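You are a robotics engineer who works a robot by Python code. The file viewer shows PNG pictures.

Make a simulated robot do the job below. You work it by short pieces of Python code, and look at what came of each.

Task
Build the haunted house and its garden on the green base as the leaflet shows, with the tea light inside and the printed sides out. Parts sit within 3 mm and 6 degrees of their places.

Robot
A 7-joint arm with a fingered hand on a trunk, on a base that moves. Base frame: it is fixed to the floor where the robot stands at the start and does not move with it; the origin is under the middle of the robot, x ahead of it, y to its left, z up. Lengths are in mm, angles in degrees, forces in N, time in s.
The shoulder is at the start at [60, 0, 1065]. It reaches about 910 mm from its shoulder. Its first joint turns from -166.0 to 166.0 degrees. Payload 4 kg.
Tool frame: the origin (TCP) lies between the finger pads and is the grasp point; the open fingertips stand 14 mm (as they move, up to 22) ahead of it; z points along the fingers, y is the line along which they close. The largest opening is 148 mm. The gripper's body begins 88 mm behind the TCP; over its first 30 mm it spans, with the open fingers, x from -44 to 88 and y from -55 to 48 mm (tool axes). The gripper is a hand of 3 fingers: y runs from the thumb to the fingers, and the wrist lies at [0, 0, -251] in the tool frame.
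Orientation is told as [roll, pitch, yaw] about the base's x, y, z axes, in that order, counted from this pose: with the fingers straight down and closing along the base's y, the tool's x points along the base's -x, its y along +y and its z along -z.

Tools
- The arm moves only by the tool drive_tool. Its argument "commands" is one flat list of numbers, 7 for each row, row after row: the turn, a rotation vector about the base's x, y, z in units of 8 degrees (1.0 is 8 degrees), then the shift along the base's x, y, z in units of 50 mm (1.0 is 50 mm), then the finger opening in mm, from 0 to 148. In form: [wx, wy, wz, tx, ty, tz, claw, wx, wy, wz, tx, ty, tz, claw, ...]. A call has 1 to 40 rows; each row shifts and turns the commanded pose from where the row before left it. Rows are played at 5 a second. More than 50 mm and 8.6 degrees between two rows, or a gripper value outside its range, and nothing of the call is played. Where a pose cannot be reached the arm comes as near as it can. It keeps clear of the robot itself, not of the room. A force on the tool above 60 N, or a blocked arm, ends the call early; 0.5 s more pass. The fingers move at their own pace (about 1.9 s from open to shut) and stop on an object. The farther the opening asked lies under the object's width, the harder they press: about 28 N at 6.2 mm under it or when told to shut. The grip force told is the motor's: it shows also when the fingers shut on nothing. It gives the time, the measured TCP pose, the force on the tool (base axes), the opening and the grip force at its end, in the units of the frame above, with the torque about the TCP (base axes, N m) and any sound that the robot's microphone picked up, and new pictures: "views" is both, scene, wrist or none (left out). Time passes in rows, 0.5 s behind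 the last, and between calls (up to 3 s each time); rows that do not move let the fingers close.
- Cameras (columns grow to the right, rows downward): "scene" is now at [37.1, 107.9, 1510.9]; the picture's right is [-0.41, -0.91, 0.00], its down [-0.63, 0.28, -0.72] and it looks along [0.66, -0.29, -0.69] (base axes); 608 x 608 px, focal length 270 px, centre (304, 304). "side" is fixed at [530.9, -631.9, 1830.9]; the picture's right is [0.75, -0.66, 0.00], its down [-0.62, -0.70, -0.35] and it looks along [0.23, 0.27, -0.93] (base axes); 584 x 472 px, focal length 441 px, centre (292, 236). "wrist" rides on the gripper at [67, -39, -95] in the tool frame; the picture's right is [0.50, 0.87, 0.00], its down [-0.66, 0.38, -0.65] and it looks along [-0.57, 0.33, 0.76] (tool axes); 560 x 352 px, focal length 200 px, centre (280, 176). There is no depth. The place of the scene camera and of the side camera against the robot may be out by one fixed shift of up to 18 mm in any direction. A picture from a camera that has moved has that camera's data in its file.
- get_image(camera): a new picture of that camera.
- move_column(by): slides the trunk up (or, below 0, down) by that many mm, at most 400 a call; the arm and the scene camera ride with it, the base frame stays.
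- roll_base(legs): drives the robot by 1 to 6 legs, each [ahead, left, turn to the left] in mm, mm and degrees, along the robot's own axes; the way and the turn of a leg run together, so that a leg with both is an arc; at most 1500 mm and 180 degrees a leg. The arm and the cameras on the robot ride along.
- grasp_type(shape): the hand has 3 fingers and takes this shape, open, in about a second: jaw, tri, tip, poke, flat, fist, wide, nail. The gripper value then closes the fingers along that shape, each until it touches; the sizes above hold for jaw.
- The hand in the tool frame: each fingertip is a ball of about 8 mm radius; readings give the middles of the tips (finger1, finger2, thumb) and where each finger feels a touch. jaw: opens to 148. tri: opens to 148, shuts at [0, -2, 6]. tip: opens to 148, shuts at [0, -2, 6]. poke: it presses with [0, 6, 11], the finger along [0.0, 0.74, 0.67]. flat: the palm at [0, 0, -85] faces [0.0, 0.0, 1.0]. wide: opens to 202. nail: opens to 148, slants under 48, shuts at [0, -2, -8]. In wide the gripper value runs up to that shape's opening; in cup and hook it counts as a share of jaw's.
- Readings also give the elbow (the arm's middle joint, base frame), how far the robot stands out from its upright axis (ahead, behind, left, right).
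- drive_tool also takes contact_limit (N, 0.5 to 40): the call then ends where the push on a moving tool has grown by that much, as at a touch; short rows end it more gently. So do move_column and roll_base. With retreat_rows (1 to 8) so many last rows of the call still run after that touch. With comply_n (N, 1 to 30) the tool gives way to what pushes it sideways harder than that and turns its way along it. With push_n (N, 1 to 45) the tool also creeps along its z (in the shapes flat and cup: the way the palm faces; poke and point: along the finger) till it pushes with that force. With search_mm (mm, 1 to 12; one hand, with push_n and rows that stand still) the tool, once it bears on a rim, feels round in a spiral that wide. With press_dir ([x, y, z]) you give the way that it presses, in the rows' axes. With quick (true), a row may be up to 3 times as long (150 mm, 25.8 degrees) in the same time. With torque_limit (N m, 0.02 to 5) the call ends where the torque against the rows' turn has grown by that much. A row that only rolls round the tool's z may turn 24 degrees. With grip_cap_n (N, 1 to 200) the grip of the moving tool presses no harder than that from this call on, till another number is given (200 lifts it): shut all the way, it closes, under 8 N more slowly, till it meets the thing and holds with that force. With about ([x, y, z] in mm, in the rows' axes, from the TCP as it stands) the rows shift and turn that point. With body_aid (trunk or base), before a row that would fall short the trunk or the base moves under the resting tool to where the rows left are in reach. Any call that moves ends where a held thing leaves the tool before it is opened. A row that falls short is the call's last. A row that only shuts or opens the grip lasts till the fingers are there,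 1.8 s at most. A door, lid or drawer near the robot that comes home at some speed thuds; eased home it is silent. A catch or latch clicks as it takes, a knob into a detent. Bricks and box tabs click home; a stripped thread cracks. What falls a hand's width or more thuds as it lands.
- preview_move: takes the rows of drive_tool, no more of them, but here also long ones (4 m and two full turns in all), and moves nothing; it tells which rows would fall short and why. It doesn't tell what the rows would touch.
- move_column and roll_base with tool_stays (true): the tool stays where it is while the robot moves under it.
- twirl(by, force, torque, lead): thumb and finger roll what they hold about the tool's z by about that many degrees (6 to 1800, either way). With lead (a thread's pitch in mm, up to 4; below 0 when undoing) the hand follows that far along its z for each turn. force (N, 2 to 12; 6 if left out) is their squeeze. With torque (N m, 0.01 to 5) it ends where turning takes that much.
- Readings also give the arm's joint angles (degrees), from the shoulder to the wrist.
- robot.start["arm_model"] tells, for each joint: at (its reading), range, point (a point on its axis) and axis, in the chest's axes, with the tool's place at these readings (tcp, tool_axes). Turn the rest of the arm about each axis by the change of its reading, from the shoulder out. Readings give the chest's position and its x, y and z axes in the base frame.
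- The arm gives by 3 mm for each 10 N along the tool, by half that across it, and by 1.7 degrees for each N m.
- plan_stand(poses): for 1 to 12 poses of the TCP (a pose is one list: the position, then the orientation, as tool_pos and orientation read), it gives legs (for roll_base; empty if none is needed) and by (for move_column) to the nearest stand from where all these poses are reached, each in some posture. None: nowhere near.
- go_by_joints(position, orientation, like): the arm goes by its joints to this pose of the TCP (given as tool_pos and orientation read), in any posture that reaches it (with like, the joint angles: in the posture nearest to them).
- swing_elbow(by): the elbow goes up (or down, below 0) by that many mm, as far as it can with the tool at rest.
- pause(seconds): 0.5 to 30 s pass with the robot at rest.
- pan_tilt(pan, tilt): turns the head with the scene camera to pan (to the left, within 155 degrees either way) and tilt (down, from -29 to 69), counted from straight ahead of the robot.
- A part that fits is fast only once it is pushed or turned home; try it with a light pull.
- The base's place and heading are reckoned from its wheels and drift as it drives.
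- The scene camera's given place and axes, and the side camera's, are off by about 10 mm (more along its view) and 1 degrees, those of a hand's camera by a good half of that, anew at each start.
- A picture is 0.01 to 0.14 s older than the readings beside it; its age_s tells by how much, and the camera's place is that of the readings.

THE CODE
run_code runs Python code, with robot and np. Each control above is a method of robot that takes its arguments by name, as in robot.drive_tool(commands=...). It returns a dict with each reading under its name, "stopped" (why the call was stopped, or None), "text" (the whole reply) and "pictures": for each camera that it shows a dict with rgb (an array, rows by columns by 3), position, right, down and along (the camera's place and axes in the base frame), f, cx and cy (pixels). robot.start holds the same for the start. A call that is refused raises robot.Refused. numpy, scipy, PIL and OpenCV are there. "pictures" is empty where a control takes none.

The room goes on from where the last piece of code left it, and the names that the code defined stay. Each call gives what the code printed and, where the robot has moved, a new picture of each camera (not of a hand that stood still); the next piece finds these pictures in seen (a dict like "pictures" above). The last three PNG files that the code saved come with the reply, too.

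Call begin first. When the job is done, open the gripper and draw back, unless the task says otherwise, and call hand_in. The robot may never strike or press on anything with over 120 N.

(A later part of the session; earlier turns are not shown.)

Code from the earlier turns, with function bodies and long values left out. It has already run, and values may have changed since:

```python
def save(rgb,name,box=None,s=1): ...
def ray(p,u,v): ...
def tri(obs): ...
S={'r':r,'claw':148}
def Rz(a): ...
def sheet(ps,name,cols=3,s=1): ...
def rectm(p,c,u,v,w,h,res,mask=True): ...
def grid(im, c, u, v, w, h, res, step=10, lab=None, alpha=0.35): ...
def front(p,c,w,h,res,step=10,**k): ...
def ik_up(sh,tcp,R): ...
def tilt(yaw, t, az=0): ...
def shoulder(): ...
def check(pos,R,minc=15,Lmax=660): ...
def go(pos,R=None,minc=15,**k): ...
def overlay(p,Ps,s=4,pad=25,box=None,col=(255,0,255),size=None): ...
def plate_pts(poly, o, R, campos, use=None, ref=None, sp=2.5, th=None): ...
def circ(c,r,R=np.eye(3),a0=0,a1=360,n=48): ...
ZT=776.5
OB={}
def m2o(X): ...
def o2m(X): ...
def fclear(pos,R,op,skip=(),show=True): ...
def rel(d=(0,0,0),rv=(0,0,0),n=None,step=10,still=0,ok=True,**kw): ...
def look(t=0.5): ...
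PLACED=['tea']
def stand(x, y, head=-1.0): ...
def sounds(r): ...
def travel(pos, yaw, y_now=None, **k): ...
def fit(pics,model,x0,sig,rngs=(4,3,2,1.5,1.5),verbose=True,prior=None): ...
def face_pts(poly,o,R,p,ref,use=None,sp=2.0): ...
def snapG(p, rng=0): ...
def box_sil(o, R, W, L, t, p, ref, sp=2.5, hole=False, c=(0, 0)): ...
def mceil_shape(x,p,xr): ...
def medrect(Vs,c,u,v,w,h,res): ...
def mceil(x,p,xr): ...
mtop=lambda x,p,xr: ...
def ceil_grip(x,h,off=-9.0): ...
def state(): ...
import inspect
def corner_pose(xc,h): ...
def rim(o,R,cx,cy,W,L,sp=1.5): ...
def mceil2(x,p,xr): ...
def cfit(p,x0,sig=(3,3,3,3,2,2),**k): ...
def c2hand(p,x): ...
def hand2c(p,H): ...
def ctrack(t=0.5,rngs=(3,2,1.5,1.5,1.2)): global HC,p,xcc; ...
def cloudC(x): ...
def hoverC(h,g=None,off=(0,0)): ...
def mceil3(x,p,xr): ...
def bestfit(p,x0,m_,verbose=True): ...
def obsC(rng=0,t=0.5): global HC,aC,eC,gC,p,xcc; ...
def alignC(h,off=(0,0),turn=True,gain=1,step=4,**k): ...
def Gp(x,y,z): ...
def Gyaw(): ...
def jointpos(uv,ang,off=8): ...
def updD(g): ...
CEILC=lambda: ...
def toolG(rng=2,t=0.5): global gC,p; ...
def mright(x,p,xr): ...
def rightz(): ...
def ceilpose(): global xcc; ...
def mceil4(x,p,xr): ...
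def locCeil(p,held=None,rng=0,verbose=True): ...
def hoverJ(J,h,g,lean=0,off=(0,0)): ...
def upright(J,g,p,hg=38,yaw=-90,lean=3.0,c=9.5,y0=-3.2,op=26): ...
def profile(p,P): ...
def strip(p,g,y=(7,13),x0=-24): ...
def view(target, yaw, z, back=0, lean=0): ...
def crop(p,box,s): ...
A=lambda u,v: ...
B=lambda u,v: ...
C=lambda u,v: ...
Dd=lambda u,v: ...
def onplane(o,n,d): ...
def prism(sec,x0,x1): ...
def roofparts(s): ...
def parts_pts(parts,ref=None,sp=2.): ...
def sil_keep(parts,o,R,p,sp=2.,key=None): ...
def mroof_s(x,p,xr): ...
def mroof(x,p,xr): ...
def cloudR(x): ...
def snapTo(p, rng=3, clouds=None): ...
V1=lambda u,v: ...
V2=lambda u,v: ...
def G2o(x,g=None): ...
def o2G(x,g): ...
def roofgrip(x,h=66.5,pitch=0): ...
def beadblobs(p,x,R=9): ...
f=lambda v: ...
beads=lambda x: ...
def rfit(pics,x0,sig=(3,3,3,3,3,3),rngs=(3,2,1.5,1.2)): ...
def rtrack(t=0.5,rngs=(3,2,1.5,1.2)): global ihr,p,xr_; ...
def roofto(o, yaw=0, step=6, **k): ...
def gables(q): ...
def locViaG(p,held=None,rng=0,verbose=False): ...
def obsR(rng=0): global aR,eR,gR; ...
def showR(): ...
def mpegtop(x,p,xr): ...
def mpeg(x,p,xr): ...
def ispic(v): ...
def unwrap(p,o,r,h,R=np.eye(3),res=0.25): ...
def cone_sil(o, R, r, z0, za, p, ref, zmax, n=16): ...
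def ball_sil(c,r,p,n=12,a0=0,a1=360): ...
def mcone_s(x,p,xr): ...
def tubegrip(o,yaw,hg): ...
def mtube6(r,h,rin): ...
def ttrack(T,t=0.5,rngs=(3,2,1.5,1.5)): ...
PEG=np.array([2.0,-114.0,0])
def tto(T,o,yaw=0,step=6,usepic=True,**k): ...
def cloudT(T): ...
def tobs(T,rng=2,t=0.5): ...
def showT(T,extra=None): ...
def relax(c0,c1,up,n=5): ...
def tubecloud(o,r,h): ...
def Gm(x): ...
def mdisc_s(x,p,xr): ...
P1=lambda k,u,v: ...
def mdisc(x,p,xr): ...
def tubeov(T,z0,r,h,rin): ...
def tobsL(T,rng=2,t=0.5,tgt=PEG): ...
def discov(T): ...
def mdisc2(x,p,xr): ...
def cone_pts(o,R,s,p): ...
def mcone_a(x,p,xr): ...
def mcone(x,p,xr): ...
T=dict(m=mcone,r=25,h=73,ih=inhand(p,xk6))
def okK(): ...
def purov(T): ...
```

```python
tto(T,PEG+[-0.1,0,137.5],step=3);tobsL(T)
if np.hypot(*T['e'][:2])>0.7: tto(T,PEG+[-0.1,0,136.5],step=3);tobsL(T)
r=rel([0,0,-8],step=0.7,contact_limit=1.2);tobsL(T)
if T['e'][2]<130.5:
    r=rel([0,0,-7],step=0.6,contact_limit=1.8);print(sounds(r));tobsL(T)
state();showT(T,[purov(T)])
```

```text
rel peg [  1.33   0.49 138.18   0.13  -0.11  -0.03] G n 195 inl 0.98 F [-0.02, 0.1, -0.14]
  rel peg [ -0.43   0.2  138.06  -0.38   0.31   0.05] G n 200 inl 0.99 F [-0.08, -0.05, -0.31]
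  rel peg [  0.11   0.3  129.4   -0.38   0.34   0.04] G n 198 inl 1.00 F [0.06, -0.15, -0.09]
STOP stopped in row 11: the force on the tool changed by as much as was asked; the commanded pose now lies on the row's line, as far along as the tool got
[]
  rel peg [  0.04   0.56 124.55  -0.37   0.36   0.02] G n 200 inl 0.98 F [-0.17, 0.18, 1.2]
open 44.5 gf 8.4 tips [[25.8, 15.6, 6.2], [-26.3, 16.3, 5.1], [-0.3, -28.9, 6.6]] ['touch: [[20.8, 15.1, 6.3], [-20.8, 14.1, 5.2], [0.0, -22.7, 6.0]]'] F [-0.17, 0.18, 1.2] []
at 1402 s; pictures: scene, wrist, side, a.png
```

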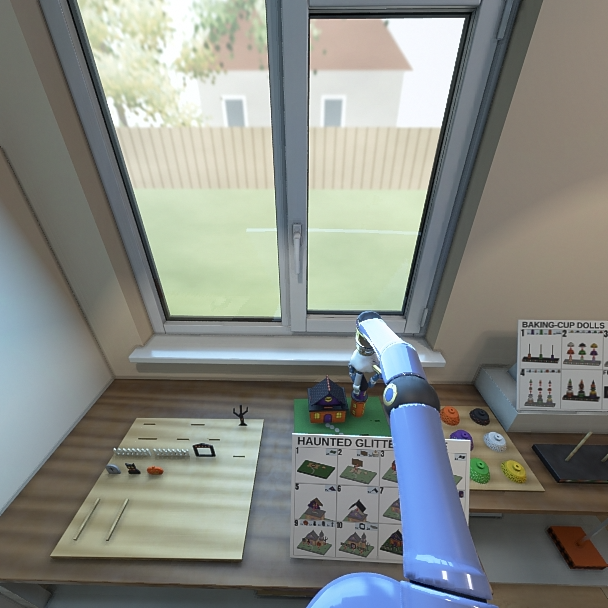

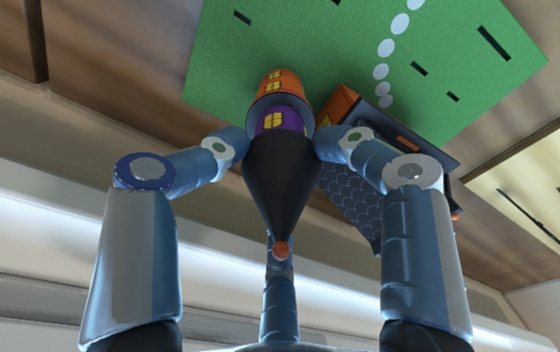

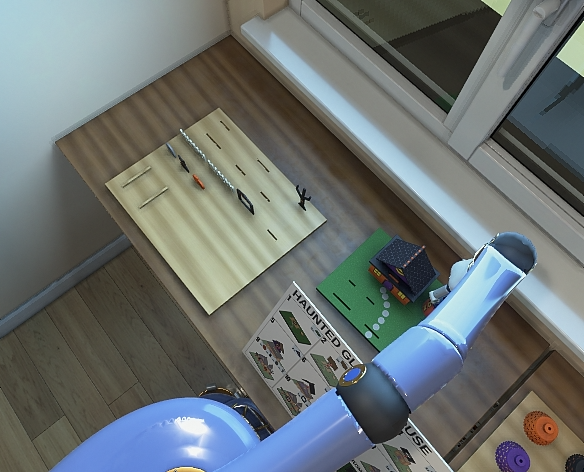

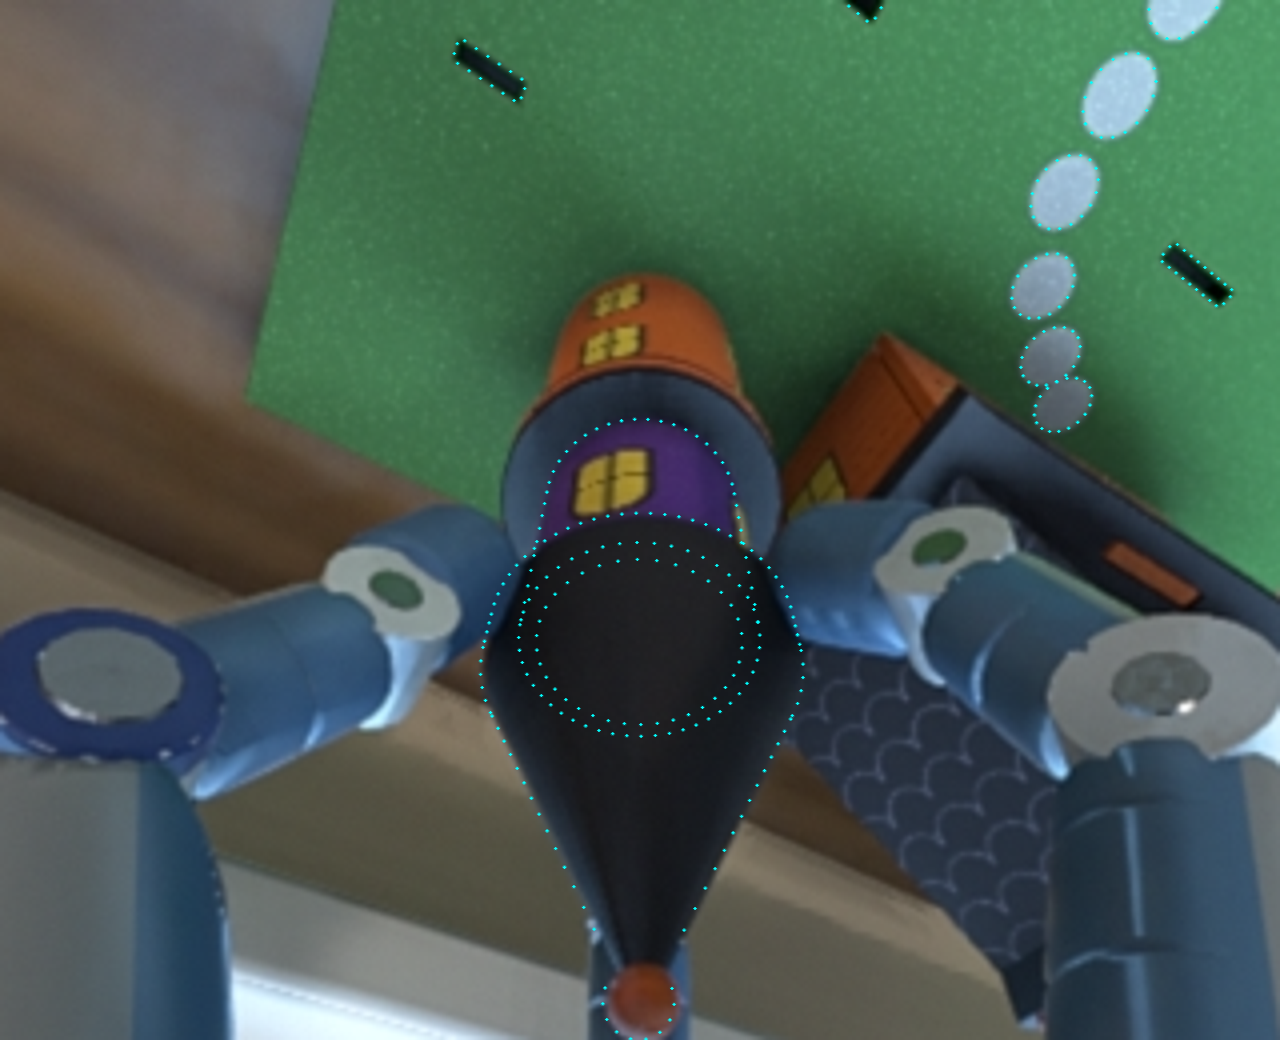

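```python
relax(48,80,40,n=7);go(Gp(-10,-114,232),step=8)
OB['coneT']=np.vstack([circ(Gm(PEG+[0,0,124.6+z]),min(24.8,max(3.8,24.8*(71.7-z)/54)),n=30)[0] for z in np.arange(8,74,3)]);PLACED.append('coneT')
go(Gp(-110,-100,232),step=15);travel(Gp(-120,-60,200),-30,step=15,ang=8,claw=120)
p=look();q=snapTo(p,3);x=fit([q],mcone,[2,-114,124.6,0,0,0],[2,2,2,.01,2,2],rngs=(3,2,1.5,1.5))
save(overlay(q,mcone(x,q,x)[0],s=4,box=[130,30,450,300],col=(0,255,255)),'a.png')
```

```text
[]
n 338 inl 0.98; fit [   2.96 -113.61  122.82    0.      0.82    0.51] sd [0.69 0.26 0.62 0.01 1.09 0.39] n 87 inl 0.90 med 0.14
at 1412 s; pictures: scene, wrist, side, a.png
```

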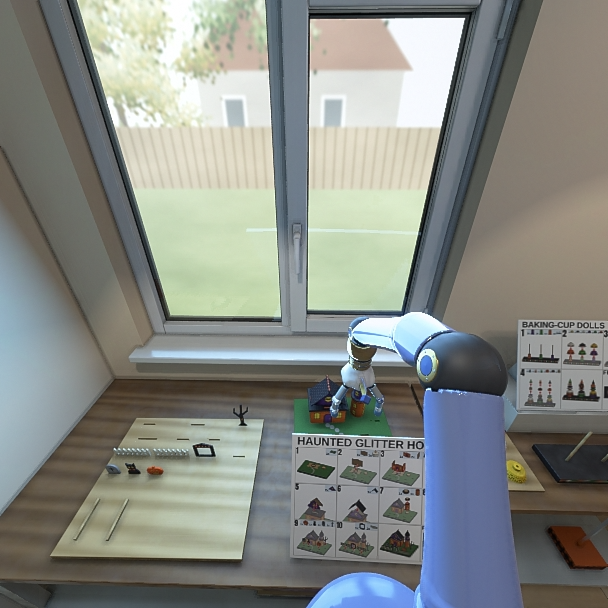

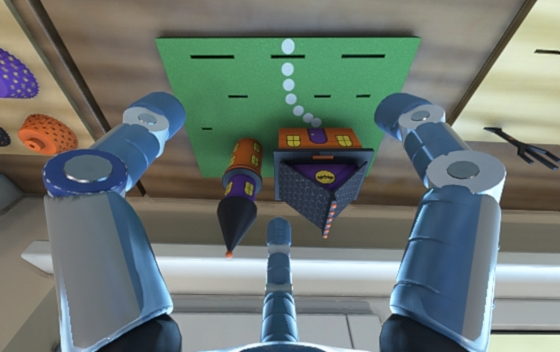

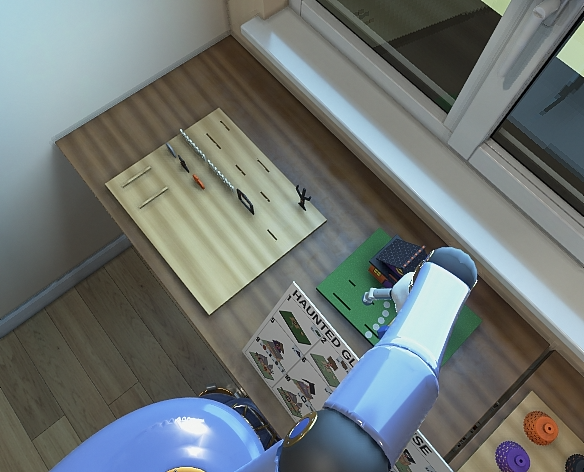

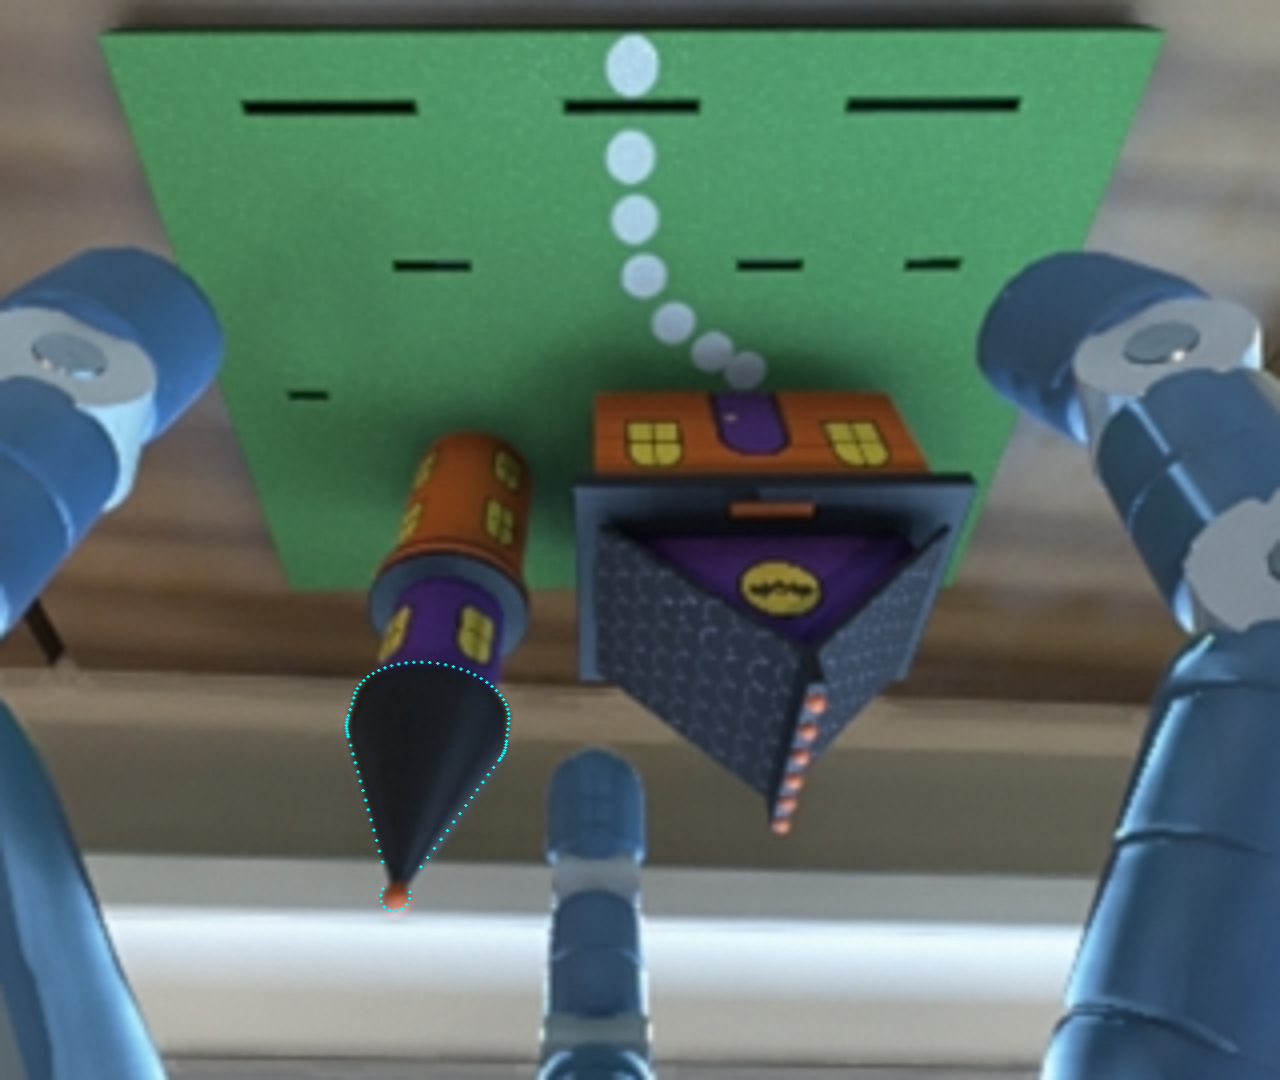

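```python
go([810,-640,1010],tilt(-30,0),step=20);stand(217,-540)
go([790,-400,975],step=30,claw=148)
S['D'][:]=[4,-15,-1.2]
FV=[]
c=m2o([879,-299,0])
for yaw,pos,lean in [(-30,[c[0]-75,c[1]-38,905],0),(-30,[c[0]-125,c[1]-35,862],20),(-30,[c[0]-125,c[1]+25,872],20)]:
    pos=np.array(pos);R=tilt(yaw,lean,0)
    if min(list(fclear(pos,R,148).values())+[99])<8 or not check(pos,R): continue
    go([pos[0],pos[1],930],R,step=20,ang=6);go(pos,R,step=12);FV.append(look());go([pos[0],pos[1],930],step=20)
sheet(FV,'a.png',2,1.4);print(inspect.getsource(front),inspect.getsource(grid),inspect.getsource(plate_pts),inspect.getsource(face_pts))
```

```text
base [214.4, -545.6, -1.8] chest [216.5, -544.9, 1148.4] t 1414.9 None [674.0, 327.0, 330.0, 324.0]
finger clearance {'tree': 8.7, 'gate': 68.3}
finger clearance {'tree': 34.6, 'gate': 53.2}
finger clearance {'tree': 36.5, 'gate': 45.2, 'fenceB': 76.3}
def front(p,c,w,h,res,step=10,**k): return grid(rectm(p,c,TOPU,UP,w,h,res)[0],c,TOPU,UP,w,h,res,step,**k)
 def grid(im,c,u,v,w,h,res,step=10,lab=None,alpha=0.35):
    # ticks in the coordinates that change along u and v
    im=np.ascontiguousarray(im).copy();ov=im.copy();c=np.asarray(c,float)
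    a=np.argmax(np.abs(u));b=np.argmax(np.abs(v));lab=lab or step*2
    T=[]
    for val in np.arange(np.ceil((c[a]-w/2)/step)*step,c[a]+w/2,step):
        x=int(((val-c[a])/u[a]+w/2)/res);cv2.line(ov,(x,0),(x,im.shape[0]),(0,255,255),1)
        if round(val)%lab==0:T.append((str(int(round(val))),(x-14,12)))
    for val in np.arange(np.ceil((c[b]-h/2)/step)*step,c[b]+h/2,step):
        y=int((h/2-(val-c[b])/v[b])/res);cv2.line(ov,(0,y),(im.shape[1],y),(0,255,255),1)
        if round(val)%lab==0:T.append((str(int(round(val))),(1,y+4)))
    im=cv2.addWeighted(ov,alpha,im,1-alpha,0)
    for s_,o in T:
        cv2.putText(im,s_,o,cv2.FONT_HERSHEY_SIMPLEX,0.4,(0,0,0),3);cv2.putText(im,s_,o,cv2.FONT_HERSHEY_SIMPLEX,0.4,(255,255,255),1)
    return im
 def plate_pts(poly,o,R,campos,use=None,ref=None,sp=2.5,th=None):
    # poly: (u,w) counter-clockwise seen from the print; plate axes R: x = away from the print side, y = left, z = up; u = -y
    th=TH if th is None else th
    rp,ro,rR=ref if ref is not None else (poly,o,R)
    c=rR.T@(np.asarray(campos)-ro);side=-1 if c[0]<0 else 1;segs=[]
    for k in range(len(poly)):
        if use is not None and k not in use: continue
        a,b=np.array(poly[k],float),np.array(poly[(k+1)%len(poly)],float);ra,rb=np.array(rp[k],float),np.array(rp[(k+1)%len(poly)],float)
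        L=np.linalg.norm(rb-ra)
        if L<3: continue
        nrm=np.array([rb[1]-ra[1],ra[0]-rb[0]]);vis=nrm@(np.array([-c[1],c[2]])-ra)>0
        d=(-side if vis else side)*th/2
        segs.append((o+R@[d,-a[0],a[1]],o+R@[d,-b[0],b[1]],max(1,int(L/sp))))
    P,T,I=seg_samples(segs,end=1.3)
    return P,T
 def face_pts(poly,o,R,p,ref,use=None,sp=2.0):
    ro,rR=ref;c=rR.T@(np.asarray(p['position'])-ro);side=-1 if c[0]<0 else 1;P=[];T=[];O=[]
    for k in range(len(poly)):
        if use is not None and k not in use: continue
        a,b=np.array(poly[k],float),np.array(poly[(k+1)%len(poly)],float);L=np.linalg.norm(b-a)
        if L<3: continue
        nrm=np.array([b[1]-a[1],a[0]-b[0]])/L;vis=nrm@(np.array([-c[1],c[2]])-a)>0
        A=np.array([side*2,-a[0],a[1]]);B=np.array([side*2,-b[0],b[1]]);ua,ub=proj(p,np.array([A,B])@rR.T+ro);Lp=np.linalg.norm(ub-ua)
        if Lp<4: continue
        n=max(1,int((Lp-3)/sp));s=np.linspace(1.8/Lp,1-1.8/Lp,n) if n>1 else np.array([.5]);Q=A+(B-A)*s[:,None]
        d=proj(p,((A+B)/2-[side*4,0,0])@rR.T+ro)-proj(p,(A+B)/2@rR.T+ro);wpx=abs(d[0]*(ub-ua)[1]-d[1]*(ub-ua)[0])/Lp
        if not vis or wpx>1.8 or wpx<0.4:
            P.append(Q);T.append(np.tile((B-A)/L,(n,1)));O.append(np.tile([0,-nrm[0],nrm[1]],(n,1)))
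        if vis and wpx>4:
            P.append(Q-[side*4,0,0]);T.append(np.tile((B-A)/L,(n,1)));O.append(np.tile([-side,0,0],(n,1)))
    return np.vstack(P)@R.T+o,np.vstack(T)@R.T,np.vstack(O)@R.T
at 1428 s; pictures: scene, wrist, side, a.png
```

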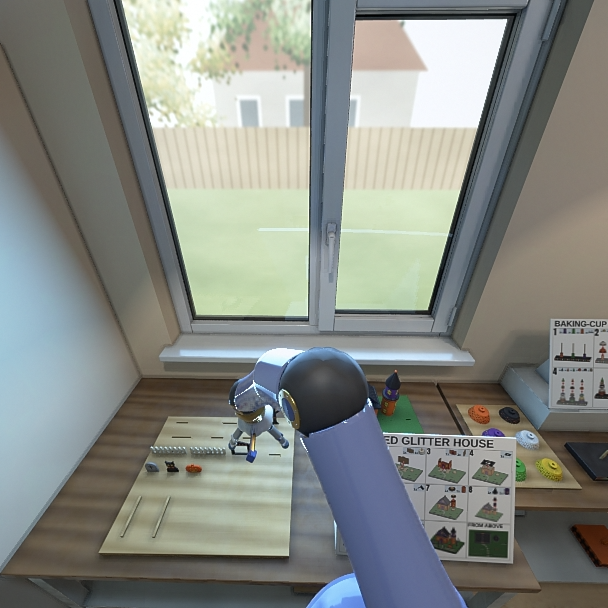

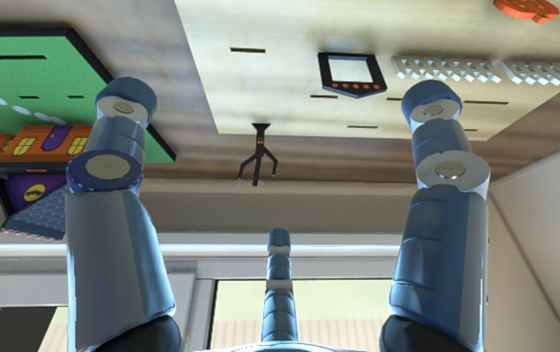

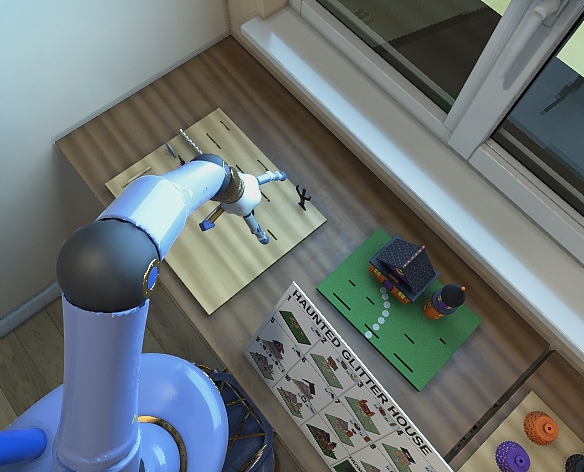

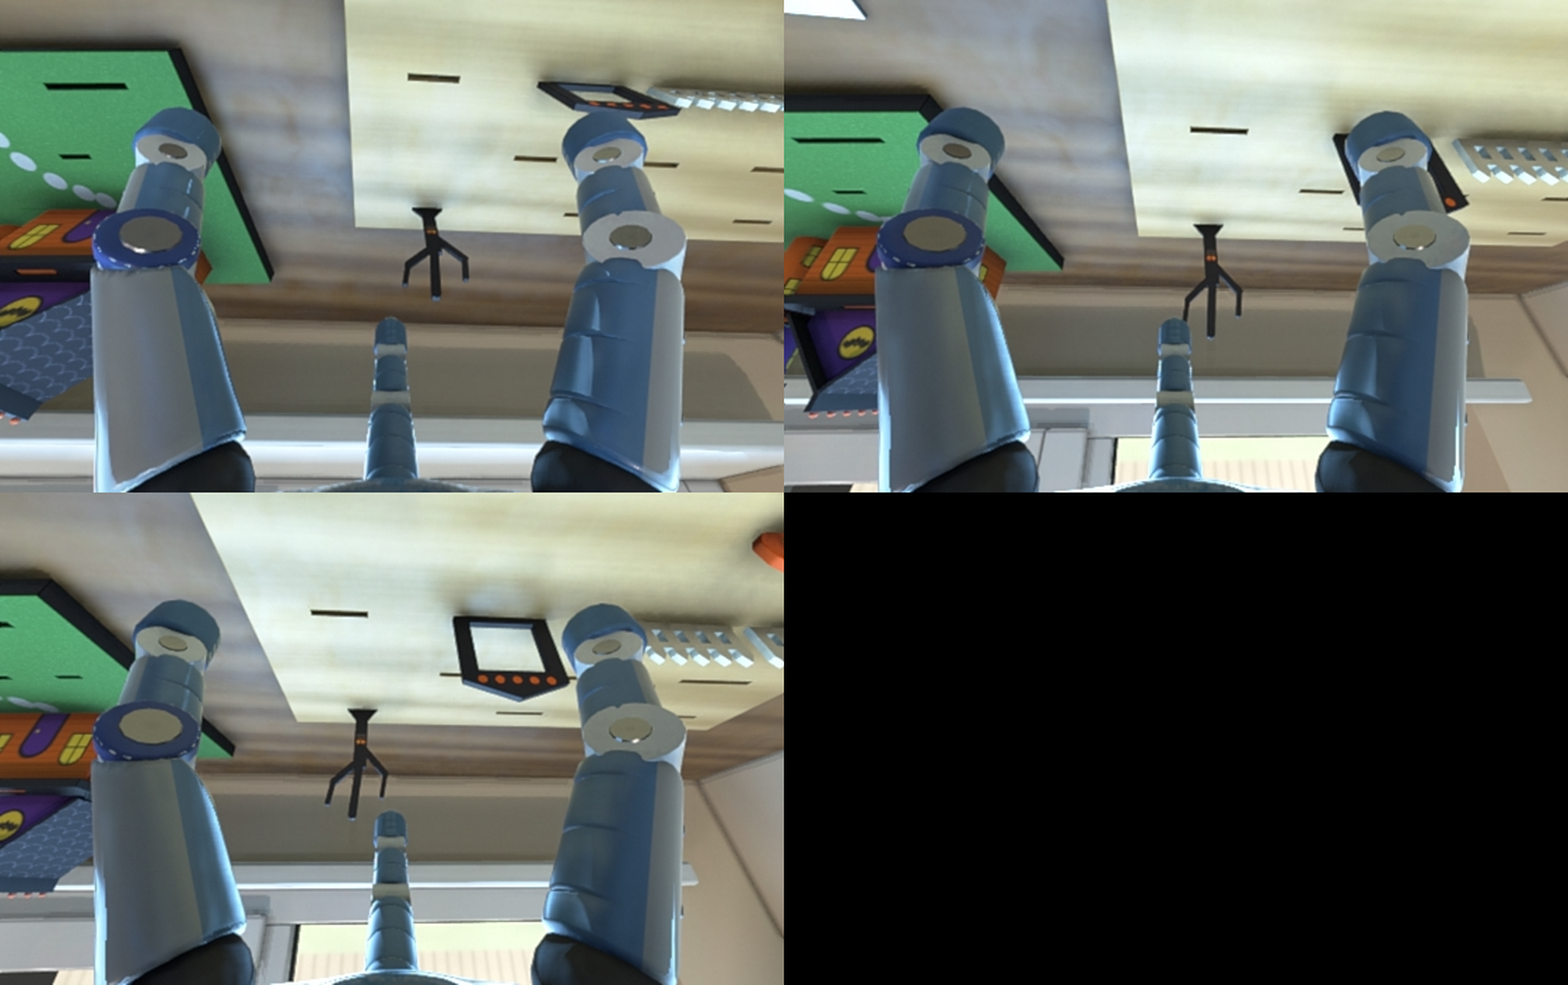

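```python
import inspect
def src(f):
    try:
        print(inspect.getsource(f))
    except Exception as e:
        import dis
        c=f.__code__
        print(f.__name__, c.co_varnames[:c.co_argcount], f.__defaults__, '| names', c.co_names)
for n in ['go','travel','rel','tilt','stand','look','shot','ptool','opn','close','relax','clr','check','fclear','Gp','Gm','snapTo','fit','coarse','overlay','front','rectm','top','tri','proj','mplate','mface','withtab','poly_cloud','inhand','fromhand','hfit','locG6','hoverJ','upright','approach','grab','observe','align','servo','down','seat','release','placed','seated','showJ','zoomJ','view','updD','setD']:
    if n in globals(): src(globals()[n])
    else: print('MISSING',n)
```

```text
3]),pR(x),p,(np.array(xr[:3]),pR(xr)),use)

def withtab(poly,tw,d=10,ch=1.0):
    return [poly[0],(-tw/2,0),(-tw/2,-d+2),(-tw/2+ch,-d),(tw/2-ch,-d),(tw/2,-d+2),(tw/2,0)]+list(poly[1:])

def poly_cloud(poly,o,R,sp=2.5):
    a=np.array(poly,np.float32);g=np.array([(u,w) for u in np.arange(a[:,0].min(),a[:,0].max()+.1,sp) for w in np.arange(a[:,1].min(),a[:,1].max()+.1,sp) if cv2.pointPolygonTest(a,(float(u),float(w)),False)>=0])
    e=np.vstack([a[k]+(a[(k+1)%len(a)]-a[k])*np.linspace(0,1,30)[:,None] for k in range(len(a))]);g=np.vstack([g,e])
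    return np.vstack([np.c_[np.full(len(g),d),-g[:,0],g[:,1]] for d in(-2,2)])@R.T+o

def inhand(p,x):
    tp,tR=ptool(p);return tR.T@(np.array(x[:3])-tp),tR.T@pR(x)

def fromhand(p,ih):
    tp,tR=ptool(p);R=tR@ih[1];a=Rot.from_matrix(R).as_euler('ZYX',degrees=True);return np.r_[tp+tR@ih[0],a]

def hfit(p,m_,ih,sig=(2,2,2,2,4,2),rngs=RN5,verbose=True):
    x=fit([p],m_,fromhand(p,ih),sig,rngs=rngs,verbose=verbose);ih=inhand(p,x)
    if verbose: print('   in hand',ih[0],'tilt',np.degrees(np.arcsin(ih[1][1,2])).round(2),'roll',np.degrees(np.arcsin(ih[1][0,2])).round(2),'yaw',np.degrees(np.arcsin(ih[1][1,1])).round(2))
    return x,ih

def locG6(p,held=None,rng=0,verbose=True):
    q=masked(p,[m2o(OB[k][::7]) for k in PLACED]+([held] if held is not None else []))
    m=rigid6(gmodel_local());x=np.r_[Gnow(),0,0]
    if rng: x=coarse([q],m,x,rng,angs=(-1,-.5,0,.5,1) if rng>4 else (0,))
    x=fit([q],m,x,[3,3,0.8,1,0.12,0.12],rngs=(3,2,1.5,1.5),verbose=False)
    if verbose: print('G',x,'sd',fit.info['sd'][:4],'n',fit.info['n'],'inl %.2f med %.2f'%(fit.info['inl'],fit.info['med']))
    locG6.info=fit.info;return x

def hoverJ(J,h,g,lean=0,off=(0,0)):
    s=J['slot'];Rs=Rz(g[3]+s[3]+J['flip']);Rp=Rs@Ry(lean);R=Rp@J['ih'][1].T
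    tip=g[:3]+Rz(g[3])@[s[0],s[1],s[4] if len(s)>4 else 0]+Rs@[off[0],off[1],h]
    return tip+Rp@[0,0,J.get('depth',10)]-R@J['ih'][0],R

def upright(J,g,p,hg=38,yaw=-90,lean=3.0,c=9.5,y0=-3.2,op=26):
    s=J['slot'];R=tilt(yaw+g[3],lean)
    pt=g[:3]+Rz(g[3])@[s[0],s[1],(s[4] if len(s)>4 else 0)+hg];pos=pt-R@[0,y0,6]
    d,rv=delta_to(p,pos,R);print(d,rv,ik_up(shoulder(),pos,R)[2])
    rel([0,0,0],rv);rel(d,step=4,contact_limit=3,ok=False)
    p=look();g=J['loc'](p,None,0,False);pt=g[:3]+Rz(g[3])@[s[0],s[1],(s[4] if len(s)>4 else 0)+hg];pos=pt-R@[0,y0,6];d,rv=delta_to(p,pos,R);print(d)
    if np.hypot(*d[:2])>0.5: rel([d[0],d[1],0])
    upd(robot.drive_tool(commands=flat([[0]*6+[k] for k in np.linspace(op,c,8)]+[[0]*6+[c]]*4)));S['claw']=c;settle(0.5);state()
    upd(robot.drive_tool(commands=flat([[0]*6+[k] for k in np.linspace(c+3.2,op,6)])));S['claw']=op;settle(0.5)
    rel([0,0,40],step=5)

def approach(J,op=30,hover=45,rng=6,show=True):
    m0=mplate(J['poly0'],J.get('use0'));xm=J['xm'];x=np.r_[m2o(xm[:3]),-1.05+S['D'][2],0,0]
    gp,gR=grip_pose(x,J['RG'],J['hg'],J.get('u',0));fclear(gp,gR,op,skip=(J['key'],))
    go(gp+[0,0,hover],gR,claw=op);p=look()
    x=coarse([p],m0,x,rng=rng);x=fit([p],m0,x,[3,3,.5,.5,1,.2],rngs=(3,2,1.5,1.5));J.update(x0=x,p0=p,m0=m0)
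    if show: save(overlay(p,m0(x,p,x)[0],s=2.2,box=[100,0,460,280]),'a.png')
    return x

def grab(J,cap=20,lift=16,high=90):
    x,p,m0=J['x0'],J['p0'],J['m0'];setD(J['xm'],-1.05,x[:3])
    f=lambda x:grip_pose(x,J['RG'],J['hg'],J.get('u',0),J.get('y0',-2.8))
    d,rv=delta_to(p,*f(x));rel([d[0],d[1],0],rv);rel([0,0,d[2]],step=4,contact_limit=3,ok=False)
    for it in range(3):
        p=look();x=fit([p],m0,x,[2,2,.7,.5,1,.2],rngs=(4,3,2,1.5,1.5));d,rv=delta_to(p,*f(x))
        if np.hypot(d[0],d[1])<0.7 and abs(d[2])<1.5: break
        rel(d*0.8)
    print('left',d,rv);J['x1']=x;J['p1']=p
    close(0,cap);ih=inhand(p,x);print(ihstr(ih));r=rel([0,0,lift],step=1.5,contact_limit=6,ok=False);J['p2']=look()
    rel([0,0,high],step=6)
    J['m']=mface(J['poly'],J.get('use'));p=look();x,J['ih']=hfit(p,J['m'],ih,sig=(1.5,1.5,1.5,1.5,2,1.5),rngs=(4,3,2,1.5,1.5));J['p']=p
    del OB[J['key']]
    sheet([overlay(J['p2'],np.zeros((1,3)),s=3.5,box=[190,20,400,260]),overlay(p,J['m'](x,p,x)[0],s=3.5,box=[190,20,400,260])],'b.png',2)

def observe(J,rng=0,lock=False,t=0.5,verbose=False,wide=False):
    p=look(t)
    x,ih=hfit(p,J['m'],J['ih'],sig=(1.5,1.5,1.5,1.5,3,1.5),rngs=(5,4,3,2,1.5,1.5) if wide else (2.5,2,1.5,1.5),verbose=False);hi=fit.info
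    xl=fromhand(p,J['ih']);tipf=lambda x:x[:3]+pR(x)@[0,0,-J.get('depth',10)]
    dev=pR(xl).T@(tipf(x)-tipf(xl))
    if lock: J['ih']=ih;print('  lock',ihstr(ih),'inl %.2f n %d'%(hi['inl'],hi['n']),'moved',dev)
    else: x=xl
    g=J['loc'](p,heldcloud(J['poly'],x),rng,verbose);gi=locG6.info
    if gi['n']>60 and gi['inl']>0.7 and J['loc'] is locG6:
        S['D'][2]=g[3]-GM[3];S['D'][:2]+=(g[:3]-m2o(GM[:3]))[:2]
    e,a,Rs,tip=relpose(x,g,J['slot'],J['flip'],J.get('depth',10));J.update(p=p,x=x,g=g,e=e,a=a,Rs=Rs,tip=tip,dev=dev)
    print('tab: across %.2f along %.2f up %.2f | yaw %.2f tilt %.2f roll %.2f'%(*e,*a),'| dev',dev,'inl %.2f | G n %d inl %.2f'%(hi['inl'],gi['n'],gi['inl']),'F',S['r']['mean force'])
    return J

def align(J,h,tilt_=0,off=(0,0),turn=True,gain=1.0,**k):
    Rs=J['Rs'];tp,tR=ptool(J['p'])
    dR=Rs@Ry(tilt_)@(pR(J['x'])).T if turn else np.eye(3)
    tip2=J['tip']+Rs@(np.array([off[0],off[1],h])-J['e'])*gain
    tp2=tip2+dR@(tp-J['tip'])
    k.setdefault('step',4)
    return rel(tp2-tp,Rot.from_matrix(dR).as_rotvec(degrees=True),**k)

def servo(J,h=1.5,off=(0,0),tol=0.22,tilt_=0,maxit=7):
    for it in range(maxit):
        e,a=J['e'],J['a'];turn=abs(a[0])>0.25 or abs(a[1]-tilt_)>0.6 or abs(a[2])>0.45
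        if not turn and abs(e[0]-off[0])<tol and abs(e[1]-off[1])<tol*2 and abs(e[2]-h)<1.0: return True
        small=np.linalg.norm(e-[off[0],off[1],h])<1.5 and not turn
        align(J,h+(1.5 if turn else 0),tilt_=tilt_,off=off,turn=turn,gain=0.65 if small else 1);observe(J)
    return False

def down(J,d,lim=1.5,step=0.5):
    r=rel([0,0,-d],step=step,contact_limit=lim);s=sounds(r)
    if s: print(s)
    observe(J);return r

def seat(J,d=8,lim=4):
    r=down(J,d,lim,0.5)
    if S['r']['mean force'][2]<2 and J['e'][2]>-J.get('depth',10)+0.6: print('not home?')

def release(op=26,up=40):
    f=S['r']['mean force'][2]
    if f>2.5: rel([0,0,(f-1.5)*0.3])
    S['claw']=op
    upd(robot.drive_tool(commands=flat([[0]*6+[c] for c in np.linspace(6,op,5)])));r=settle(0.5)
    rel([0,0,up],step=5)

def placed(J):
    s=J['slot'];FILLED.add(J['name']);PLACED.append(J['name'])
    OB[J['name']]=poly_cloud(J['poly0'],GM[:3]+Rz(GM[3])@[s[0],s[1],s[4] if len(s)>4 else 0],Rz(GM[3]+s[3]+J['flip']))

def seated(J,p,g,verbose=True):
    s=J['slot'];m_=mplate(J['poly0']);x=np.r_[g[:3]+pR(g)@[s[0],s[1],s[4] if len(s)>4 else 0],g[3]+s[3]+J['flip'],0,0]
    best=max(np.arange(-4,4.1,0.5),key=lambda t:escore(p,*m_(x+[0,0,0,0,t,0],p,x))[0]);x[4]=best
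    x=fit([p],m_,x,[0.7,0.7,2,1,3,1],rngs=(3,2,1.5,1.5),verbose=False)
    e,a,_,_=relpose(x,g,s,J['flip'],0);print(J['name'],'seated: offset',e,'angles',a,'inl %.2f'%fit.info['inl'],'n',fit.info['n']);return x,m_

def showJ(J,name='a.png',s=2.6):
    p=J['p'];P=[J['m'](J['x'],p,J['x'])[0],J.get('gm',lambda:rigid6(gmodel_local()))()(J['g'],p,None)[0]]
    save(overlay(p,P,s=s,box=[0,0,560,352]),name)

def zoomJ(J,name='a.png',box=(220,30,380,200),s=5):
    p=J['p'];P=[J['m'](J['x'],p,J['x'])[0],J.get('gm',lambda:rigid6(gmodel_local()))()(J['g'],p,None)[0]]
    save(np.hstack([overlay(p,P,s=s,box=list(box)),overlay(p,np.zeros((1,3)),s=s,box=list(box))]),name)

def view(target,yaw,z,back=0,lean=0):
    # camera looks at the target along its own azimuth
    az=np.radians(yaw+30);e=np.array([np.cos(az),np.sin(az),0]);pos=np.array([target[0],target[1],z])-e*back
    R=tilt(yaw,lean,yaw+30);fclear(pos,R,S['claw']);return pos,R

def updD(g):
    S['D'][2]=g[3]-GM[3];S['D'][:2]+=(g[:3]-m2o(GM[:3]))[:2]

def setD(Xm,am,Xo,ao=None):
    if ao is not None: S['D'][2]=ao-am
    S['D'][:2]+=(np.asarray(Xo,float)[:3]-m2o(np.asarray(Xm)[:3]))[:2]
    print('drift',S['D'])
at 1428 s; pictures: none, as the robot has not moved
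```

```python
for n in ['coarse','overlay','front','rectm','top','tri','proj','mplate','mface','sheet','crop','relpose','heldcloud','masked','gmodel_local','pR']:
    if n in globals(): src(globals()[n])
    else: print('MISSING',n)
sheet([overlay(p,np.zeros((1,3)),s=1.6,box=[0,0,560,352]) for p in FV],'a.png',2)
```

```text
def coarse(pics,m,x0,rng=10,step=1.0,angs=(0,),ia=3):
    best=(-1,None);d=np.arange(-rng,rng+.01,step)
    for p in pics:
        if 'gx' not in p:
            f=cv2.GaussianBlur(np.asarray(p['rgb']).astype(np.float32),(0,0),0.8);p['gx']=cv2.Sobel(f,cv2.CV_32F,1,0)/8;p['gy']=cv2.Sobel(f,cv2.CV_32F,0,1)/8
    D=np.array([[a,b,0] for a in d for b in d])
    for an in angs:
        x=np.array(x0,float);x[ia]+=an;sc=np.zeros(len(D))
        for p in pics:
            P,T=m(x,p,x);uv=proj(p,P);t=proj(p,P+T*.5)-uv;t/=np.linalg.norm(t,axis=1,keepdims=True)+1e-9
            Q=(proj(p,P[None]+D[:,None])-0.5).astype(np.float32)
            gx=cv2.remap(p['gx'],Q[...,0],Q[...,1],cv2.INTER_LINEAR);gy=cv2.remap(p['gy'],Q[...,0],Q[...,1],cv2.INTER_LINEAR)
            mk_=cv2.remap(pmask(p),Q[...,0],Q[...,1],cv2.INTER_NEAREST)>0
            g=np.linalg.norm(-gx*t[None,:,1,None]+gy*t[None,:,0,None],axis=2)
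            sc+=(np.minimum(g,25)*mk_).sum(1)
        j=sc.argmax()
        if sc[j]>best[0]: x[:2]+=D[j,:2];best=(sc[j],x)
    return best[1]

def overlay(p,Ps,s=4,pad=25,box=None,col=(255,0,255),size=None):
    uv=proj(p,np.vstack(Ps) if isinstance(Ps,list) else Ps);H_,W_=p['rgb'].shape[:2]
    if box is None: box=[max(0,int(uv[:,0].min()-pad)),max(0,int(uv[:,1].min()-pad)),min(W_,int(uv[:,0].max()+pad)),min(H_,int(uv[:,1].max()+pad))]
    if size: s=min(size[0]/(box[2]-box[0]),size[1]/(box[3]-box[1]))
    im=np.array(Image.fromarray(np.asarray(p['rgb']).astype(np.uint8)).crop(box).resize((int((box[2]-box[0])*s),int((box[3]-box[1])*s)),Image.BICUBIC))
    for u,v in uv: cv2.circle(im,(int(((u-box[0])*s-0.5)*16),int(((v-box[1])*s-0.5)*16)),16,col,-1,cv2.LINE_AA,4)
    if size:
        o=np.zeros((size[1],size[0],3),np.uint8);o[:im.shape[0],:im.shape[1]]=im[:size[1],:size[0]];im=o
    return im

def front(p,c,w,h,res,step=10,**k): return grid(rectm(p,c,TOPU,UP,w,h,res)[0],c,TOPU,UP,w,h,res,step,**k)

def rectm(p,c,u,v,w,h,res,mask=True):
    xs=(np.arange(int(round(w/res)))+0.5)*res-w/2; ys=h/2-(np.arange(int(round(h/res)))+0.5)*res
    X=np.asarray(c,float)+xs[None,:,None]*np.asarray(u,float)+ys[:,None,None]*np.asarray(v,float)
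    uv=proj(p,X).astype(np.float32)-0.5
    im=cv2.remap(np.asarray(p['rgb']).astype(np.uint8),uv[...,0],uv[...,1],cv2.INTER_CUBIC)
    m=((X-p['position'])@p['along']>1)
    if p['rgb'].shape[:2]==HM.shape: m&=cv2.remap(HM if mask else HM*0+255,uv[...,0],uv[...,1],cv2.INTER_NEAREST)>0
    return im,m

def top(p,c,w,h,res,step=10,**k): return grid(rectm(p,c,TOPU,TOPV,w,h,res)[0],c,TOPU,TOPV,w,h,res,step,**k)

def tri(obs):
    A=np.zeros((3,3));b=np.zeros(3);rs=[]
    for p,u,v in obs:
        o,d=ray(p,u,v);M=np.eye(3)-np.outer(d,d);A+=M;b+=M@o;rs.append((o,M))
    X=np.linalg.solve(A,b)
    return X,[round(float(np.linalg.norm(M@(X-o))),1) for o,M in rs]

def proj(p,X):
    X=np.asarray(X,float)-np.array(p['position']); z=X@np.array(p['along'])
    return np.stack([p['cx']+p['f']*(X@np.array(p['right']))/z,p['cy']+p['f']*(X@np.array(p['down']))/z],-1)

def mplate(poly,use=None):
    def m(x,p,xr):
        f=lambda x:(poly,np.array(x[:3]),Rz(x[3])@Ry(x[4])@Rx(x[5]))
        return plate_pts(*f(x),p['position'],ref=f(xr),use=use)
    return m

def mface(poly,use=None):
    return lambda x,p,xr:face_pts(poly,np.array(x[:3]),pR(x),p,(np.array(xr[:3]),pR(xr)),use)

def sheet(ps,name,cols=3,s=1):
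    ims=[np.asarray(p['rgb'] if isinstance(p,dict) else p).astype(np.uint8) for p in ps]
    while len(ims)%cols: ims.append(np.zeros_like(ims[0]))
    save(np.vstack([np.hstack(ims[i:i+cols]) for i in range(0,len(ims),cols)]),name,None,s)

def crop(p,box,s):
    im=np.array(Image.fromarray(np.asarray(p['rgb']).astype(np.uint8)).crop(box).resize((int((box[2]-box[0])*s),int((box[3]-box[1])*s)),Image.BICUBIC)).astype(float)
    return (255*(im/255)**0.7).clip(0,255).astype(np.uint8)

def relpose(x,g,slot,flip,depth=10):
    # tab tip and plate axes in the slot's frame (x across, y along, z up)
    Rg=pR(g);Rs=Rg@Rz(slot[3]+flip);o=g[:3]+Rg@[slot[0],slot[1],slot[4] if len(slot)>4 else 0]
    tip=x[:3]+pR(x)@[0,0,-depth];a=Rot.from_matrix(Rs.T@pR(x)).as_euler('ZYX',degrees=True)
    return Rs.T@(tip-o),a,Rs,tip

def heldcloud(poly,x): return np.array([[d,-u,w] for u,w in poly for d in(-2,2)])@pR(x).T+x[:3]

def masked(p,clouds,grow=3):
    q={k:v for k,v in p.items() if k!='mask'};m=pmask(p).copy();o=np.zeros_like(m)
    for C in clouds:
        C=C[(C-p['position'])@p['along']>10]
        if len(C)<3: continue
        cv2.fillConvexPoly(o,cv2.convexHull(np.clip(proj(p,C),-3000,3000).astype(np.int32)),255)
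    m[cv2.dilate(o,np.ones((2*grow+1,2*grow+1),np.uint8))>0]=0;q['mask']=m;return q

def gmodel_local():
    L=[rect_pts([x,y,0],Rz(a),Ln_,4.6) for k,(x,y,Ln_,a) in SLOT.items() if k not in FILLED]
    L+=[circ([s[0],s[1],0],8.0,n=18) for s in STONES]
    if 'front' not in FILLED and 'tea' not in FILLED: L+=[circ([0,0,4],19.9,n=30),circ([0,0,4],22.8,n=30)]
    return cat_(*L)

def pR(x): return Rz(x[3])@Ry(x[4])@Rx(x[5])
at 1428 s; pictures: a.png
```

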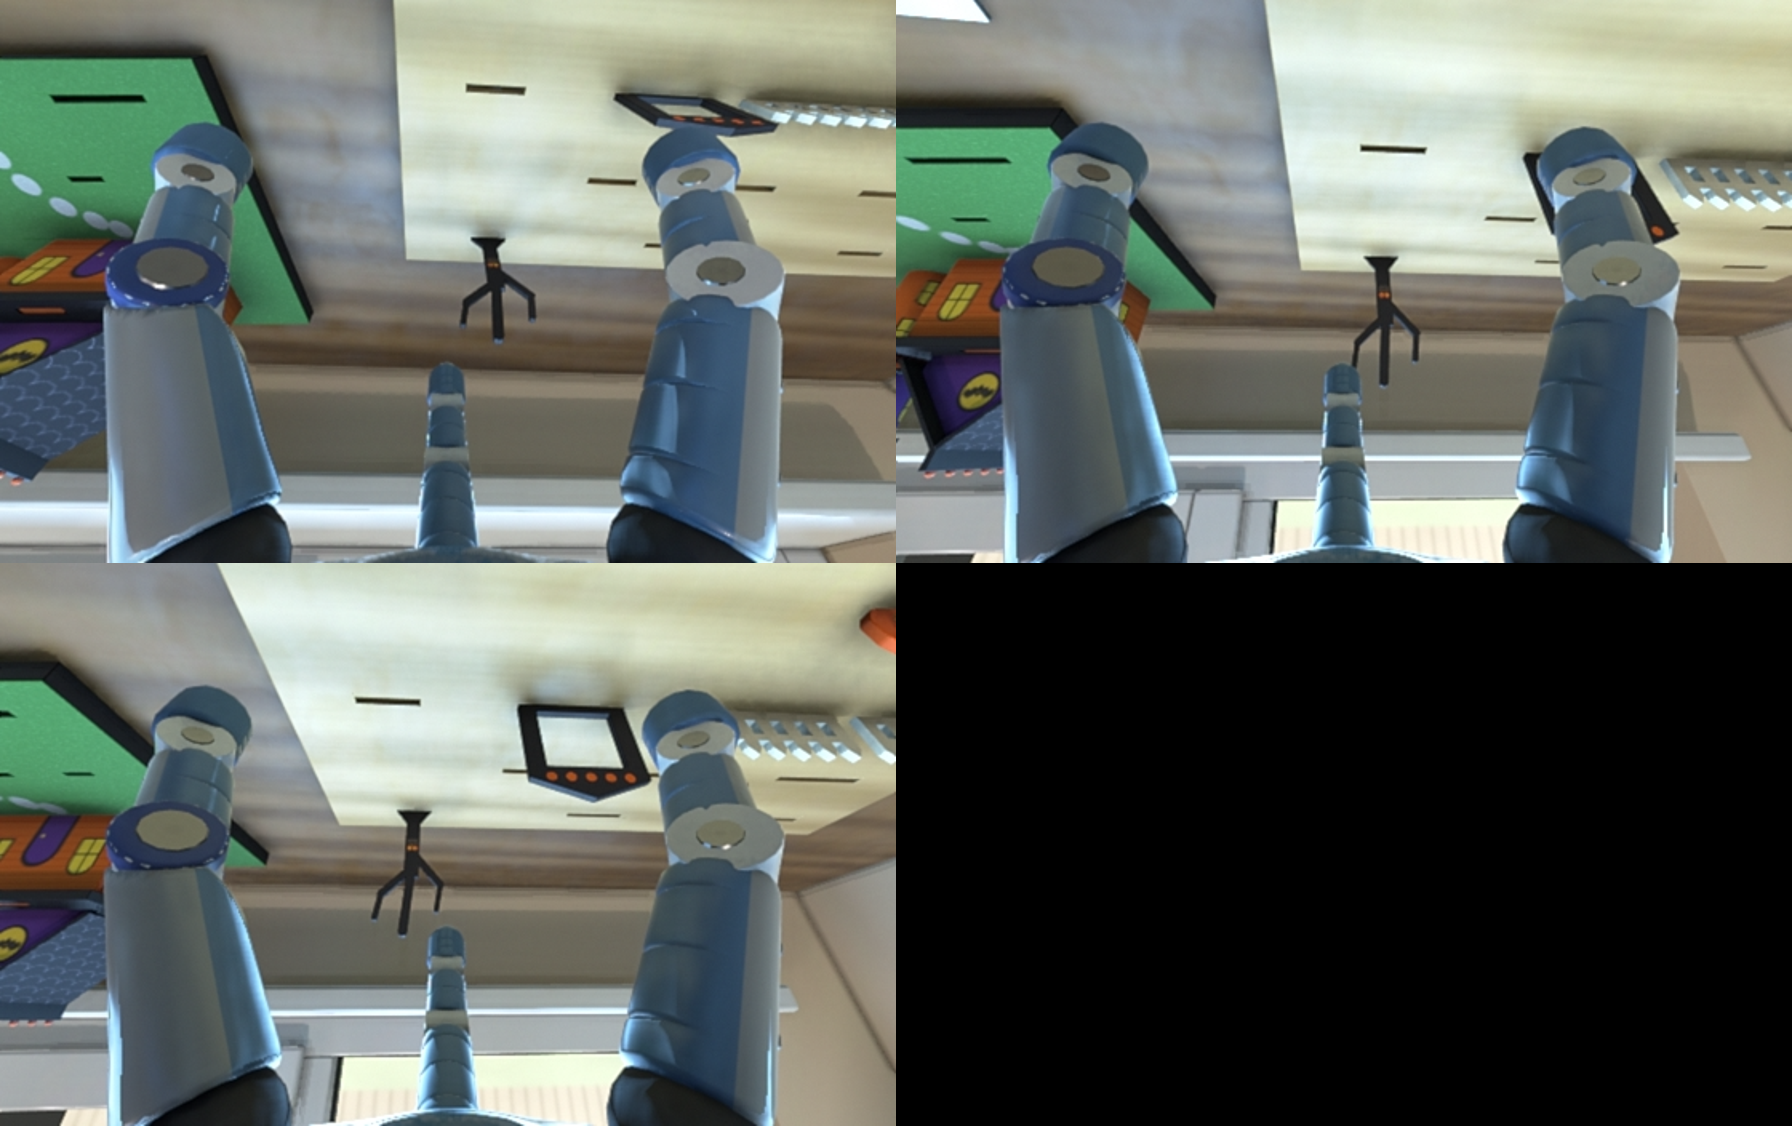

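```python
a,_=tri([(FV[0],471/1.6,238/1.6),(FV[1],468/1.6,257/1.6),(FV[2],398/1.6,248/1.6)]);print(a,_)
b,_=tri([(FV[0],505/1.6,238/1.6),(FV[1],502/1.6,257/1.6),(FV[2],431/1.6,248/1.6)]);print(b,_)
c,_=tri([(FV[0],499/1.6,340/1.6),(FV[1],488/1.6,384/1.6),(FV[2],402/1.6,372/1.6)]);print(c,_)
print(m2o([879,-299,ZT]))
def onz(p,u,v,z):
    o,d=ray(p,u,v);return o+d*(z-o[2])/d[2]
for p,(u0,u1,v) in zip(FV,[(471,505,238),(468,502,257),(398,431,248)]):
    print(onz(p,u0/1.6,v/1.6,ZT),onz(p,u1/1.6,v/1.6,ZT))
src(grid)
```

```text
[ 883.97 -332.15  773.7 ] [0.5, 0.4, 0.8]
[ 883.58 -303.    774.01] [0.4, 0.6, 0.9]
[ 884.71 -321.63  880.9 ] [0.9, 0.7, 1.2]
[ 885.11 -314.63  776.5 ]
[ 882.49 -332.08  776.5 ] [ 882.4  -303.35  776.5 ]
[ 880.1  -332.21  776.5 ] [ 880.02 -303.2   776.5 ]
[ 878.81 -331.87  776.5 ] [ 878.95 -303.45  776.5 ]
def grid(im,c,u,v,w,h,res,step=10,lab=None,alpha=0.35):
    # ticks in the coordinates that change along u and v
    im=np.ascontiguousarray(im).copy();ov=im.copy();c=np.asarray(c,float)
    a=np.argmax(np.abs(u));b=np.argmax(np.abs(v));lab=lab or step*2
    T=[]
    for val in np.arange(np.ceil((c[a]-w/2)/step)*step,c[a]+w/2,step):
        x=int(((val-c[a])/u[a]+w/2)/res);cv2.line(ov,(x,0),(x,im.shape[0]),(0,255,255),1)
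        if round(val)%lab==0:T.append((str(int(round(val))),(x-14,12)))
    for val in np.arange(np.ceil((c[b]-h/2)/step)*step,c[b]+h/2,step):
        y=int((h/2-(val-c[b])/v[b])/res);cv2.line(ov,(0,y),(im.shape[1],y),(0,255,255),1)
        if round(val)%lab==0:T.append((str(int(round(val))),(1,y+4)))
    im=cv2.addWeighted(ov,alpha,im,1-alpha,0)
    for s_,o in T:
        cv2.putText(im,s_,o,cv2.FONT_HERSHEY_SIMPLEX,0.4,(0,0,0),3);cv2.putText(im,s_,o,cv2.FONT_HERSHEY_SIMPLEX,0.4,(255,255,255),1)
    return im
at 1428 s; pictures: none, as the robot has not moved
```

```python
def face_view(p,o,ang,w,h,res,zc,step=10,gam=0.7):
    # printed face (x=-2) of a plate at o, turned by ang; coordinates (u,w)
    R=Rz(ang);c=np.array(o)+R@[-2,0,zc];im,_=rectm(p,c,R@[0,-1,0],np.array([0,0,1.]),w,h,res,mask=False)
    im=(255*(im/255.)**gam).astype(np.uint8)
    return grid(im,[0,0,zc],np.array([1,0,0]),np.array([0,0,1]),w,h,res,step,lab=10,alpha=0.25)
oT=np.array([885.8,-317.6,773.9])
sheet([face_view(p,oT,-1,80,125,0.15,55) for p in FV],'a.png',3)
```

```text
at 1428 s; pictures: a.png
```

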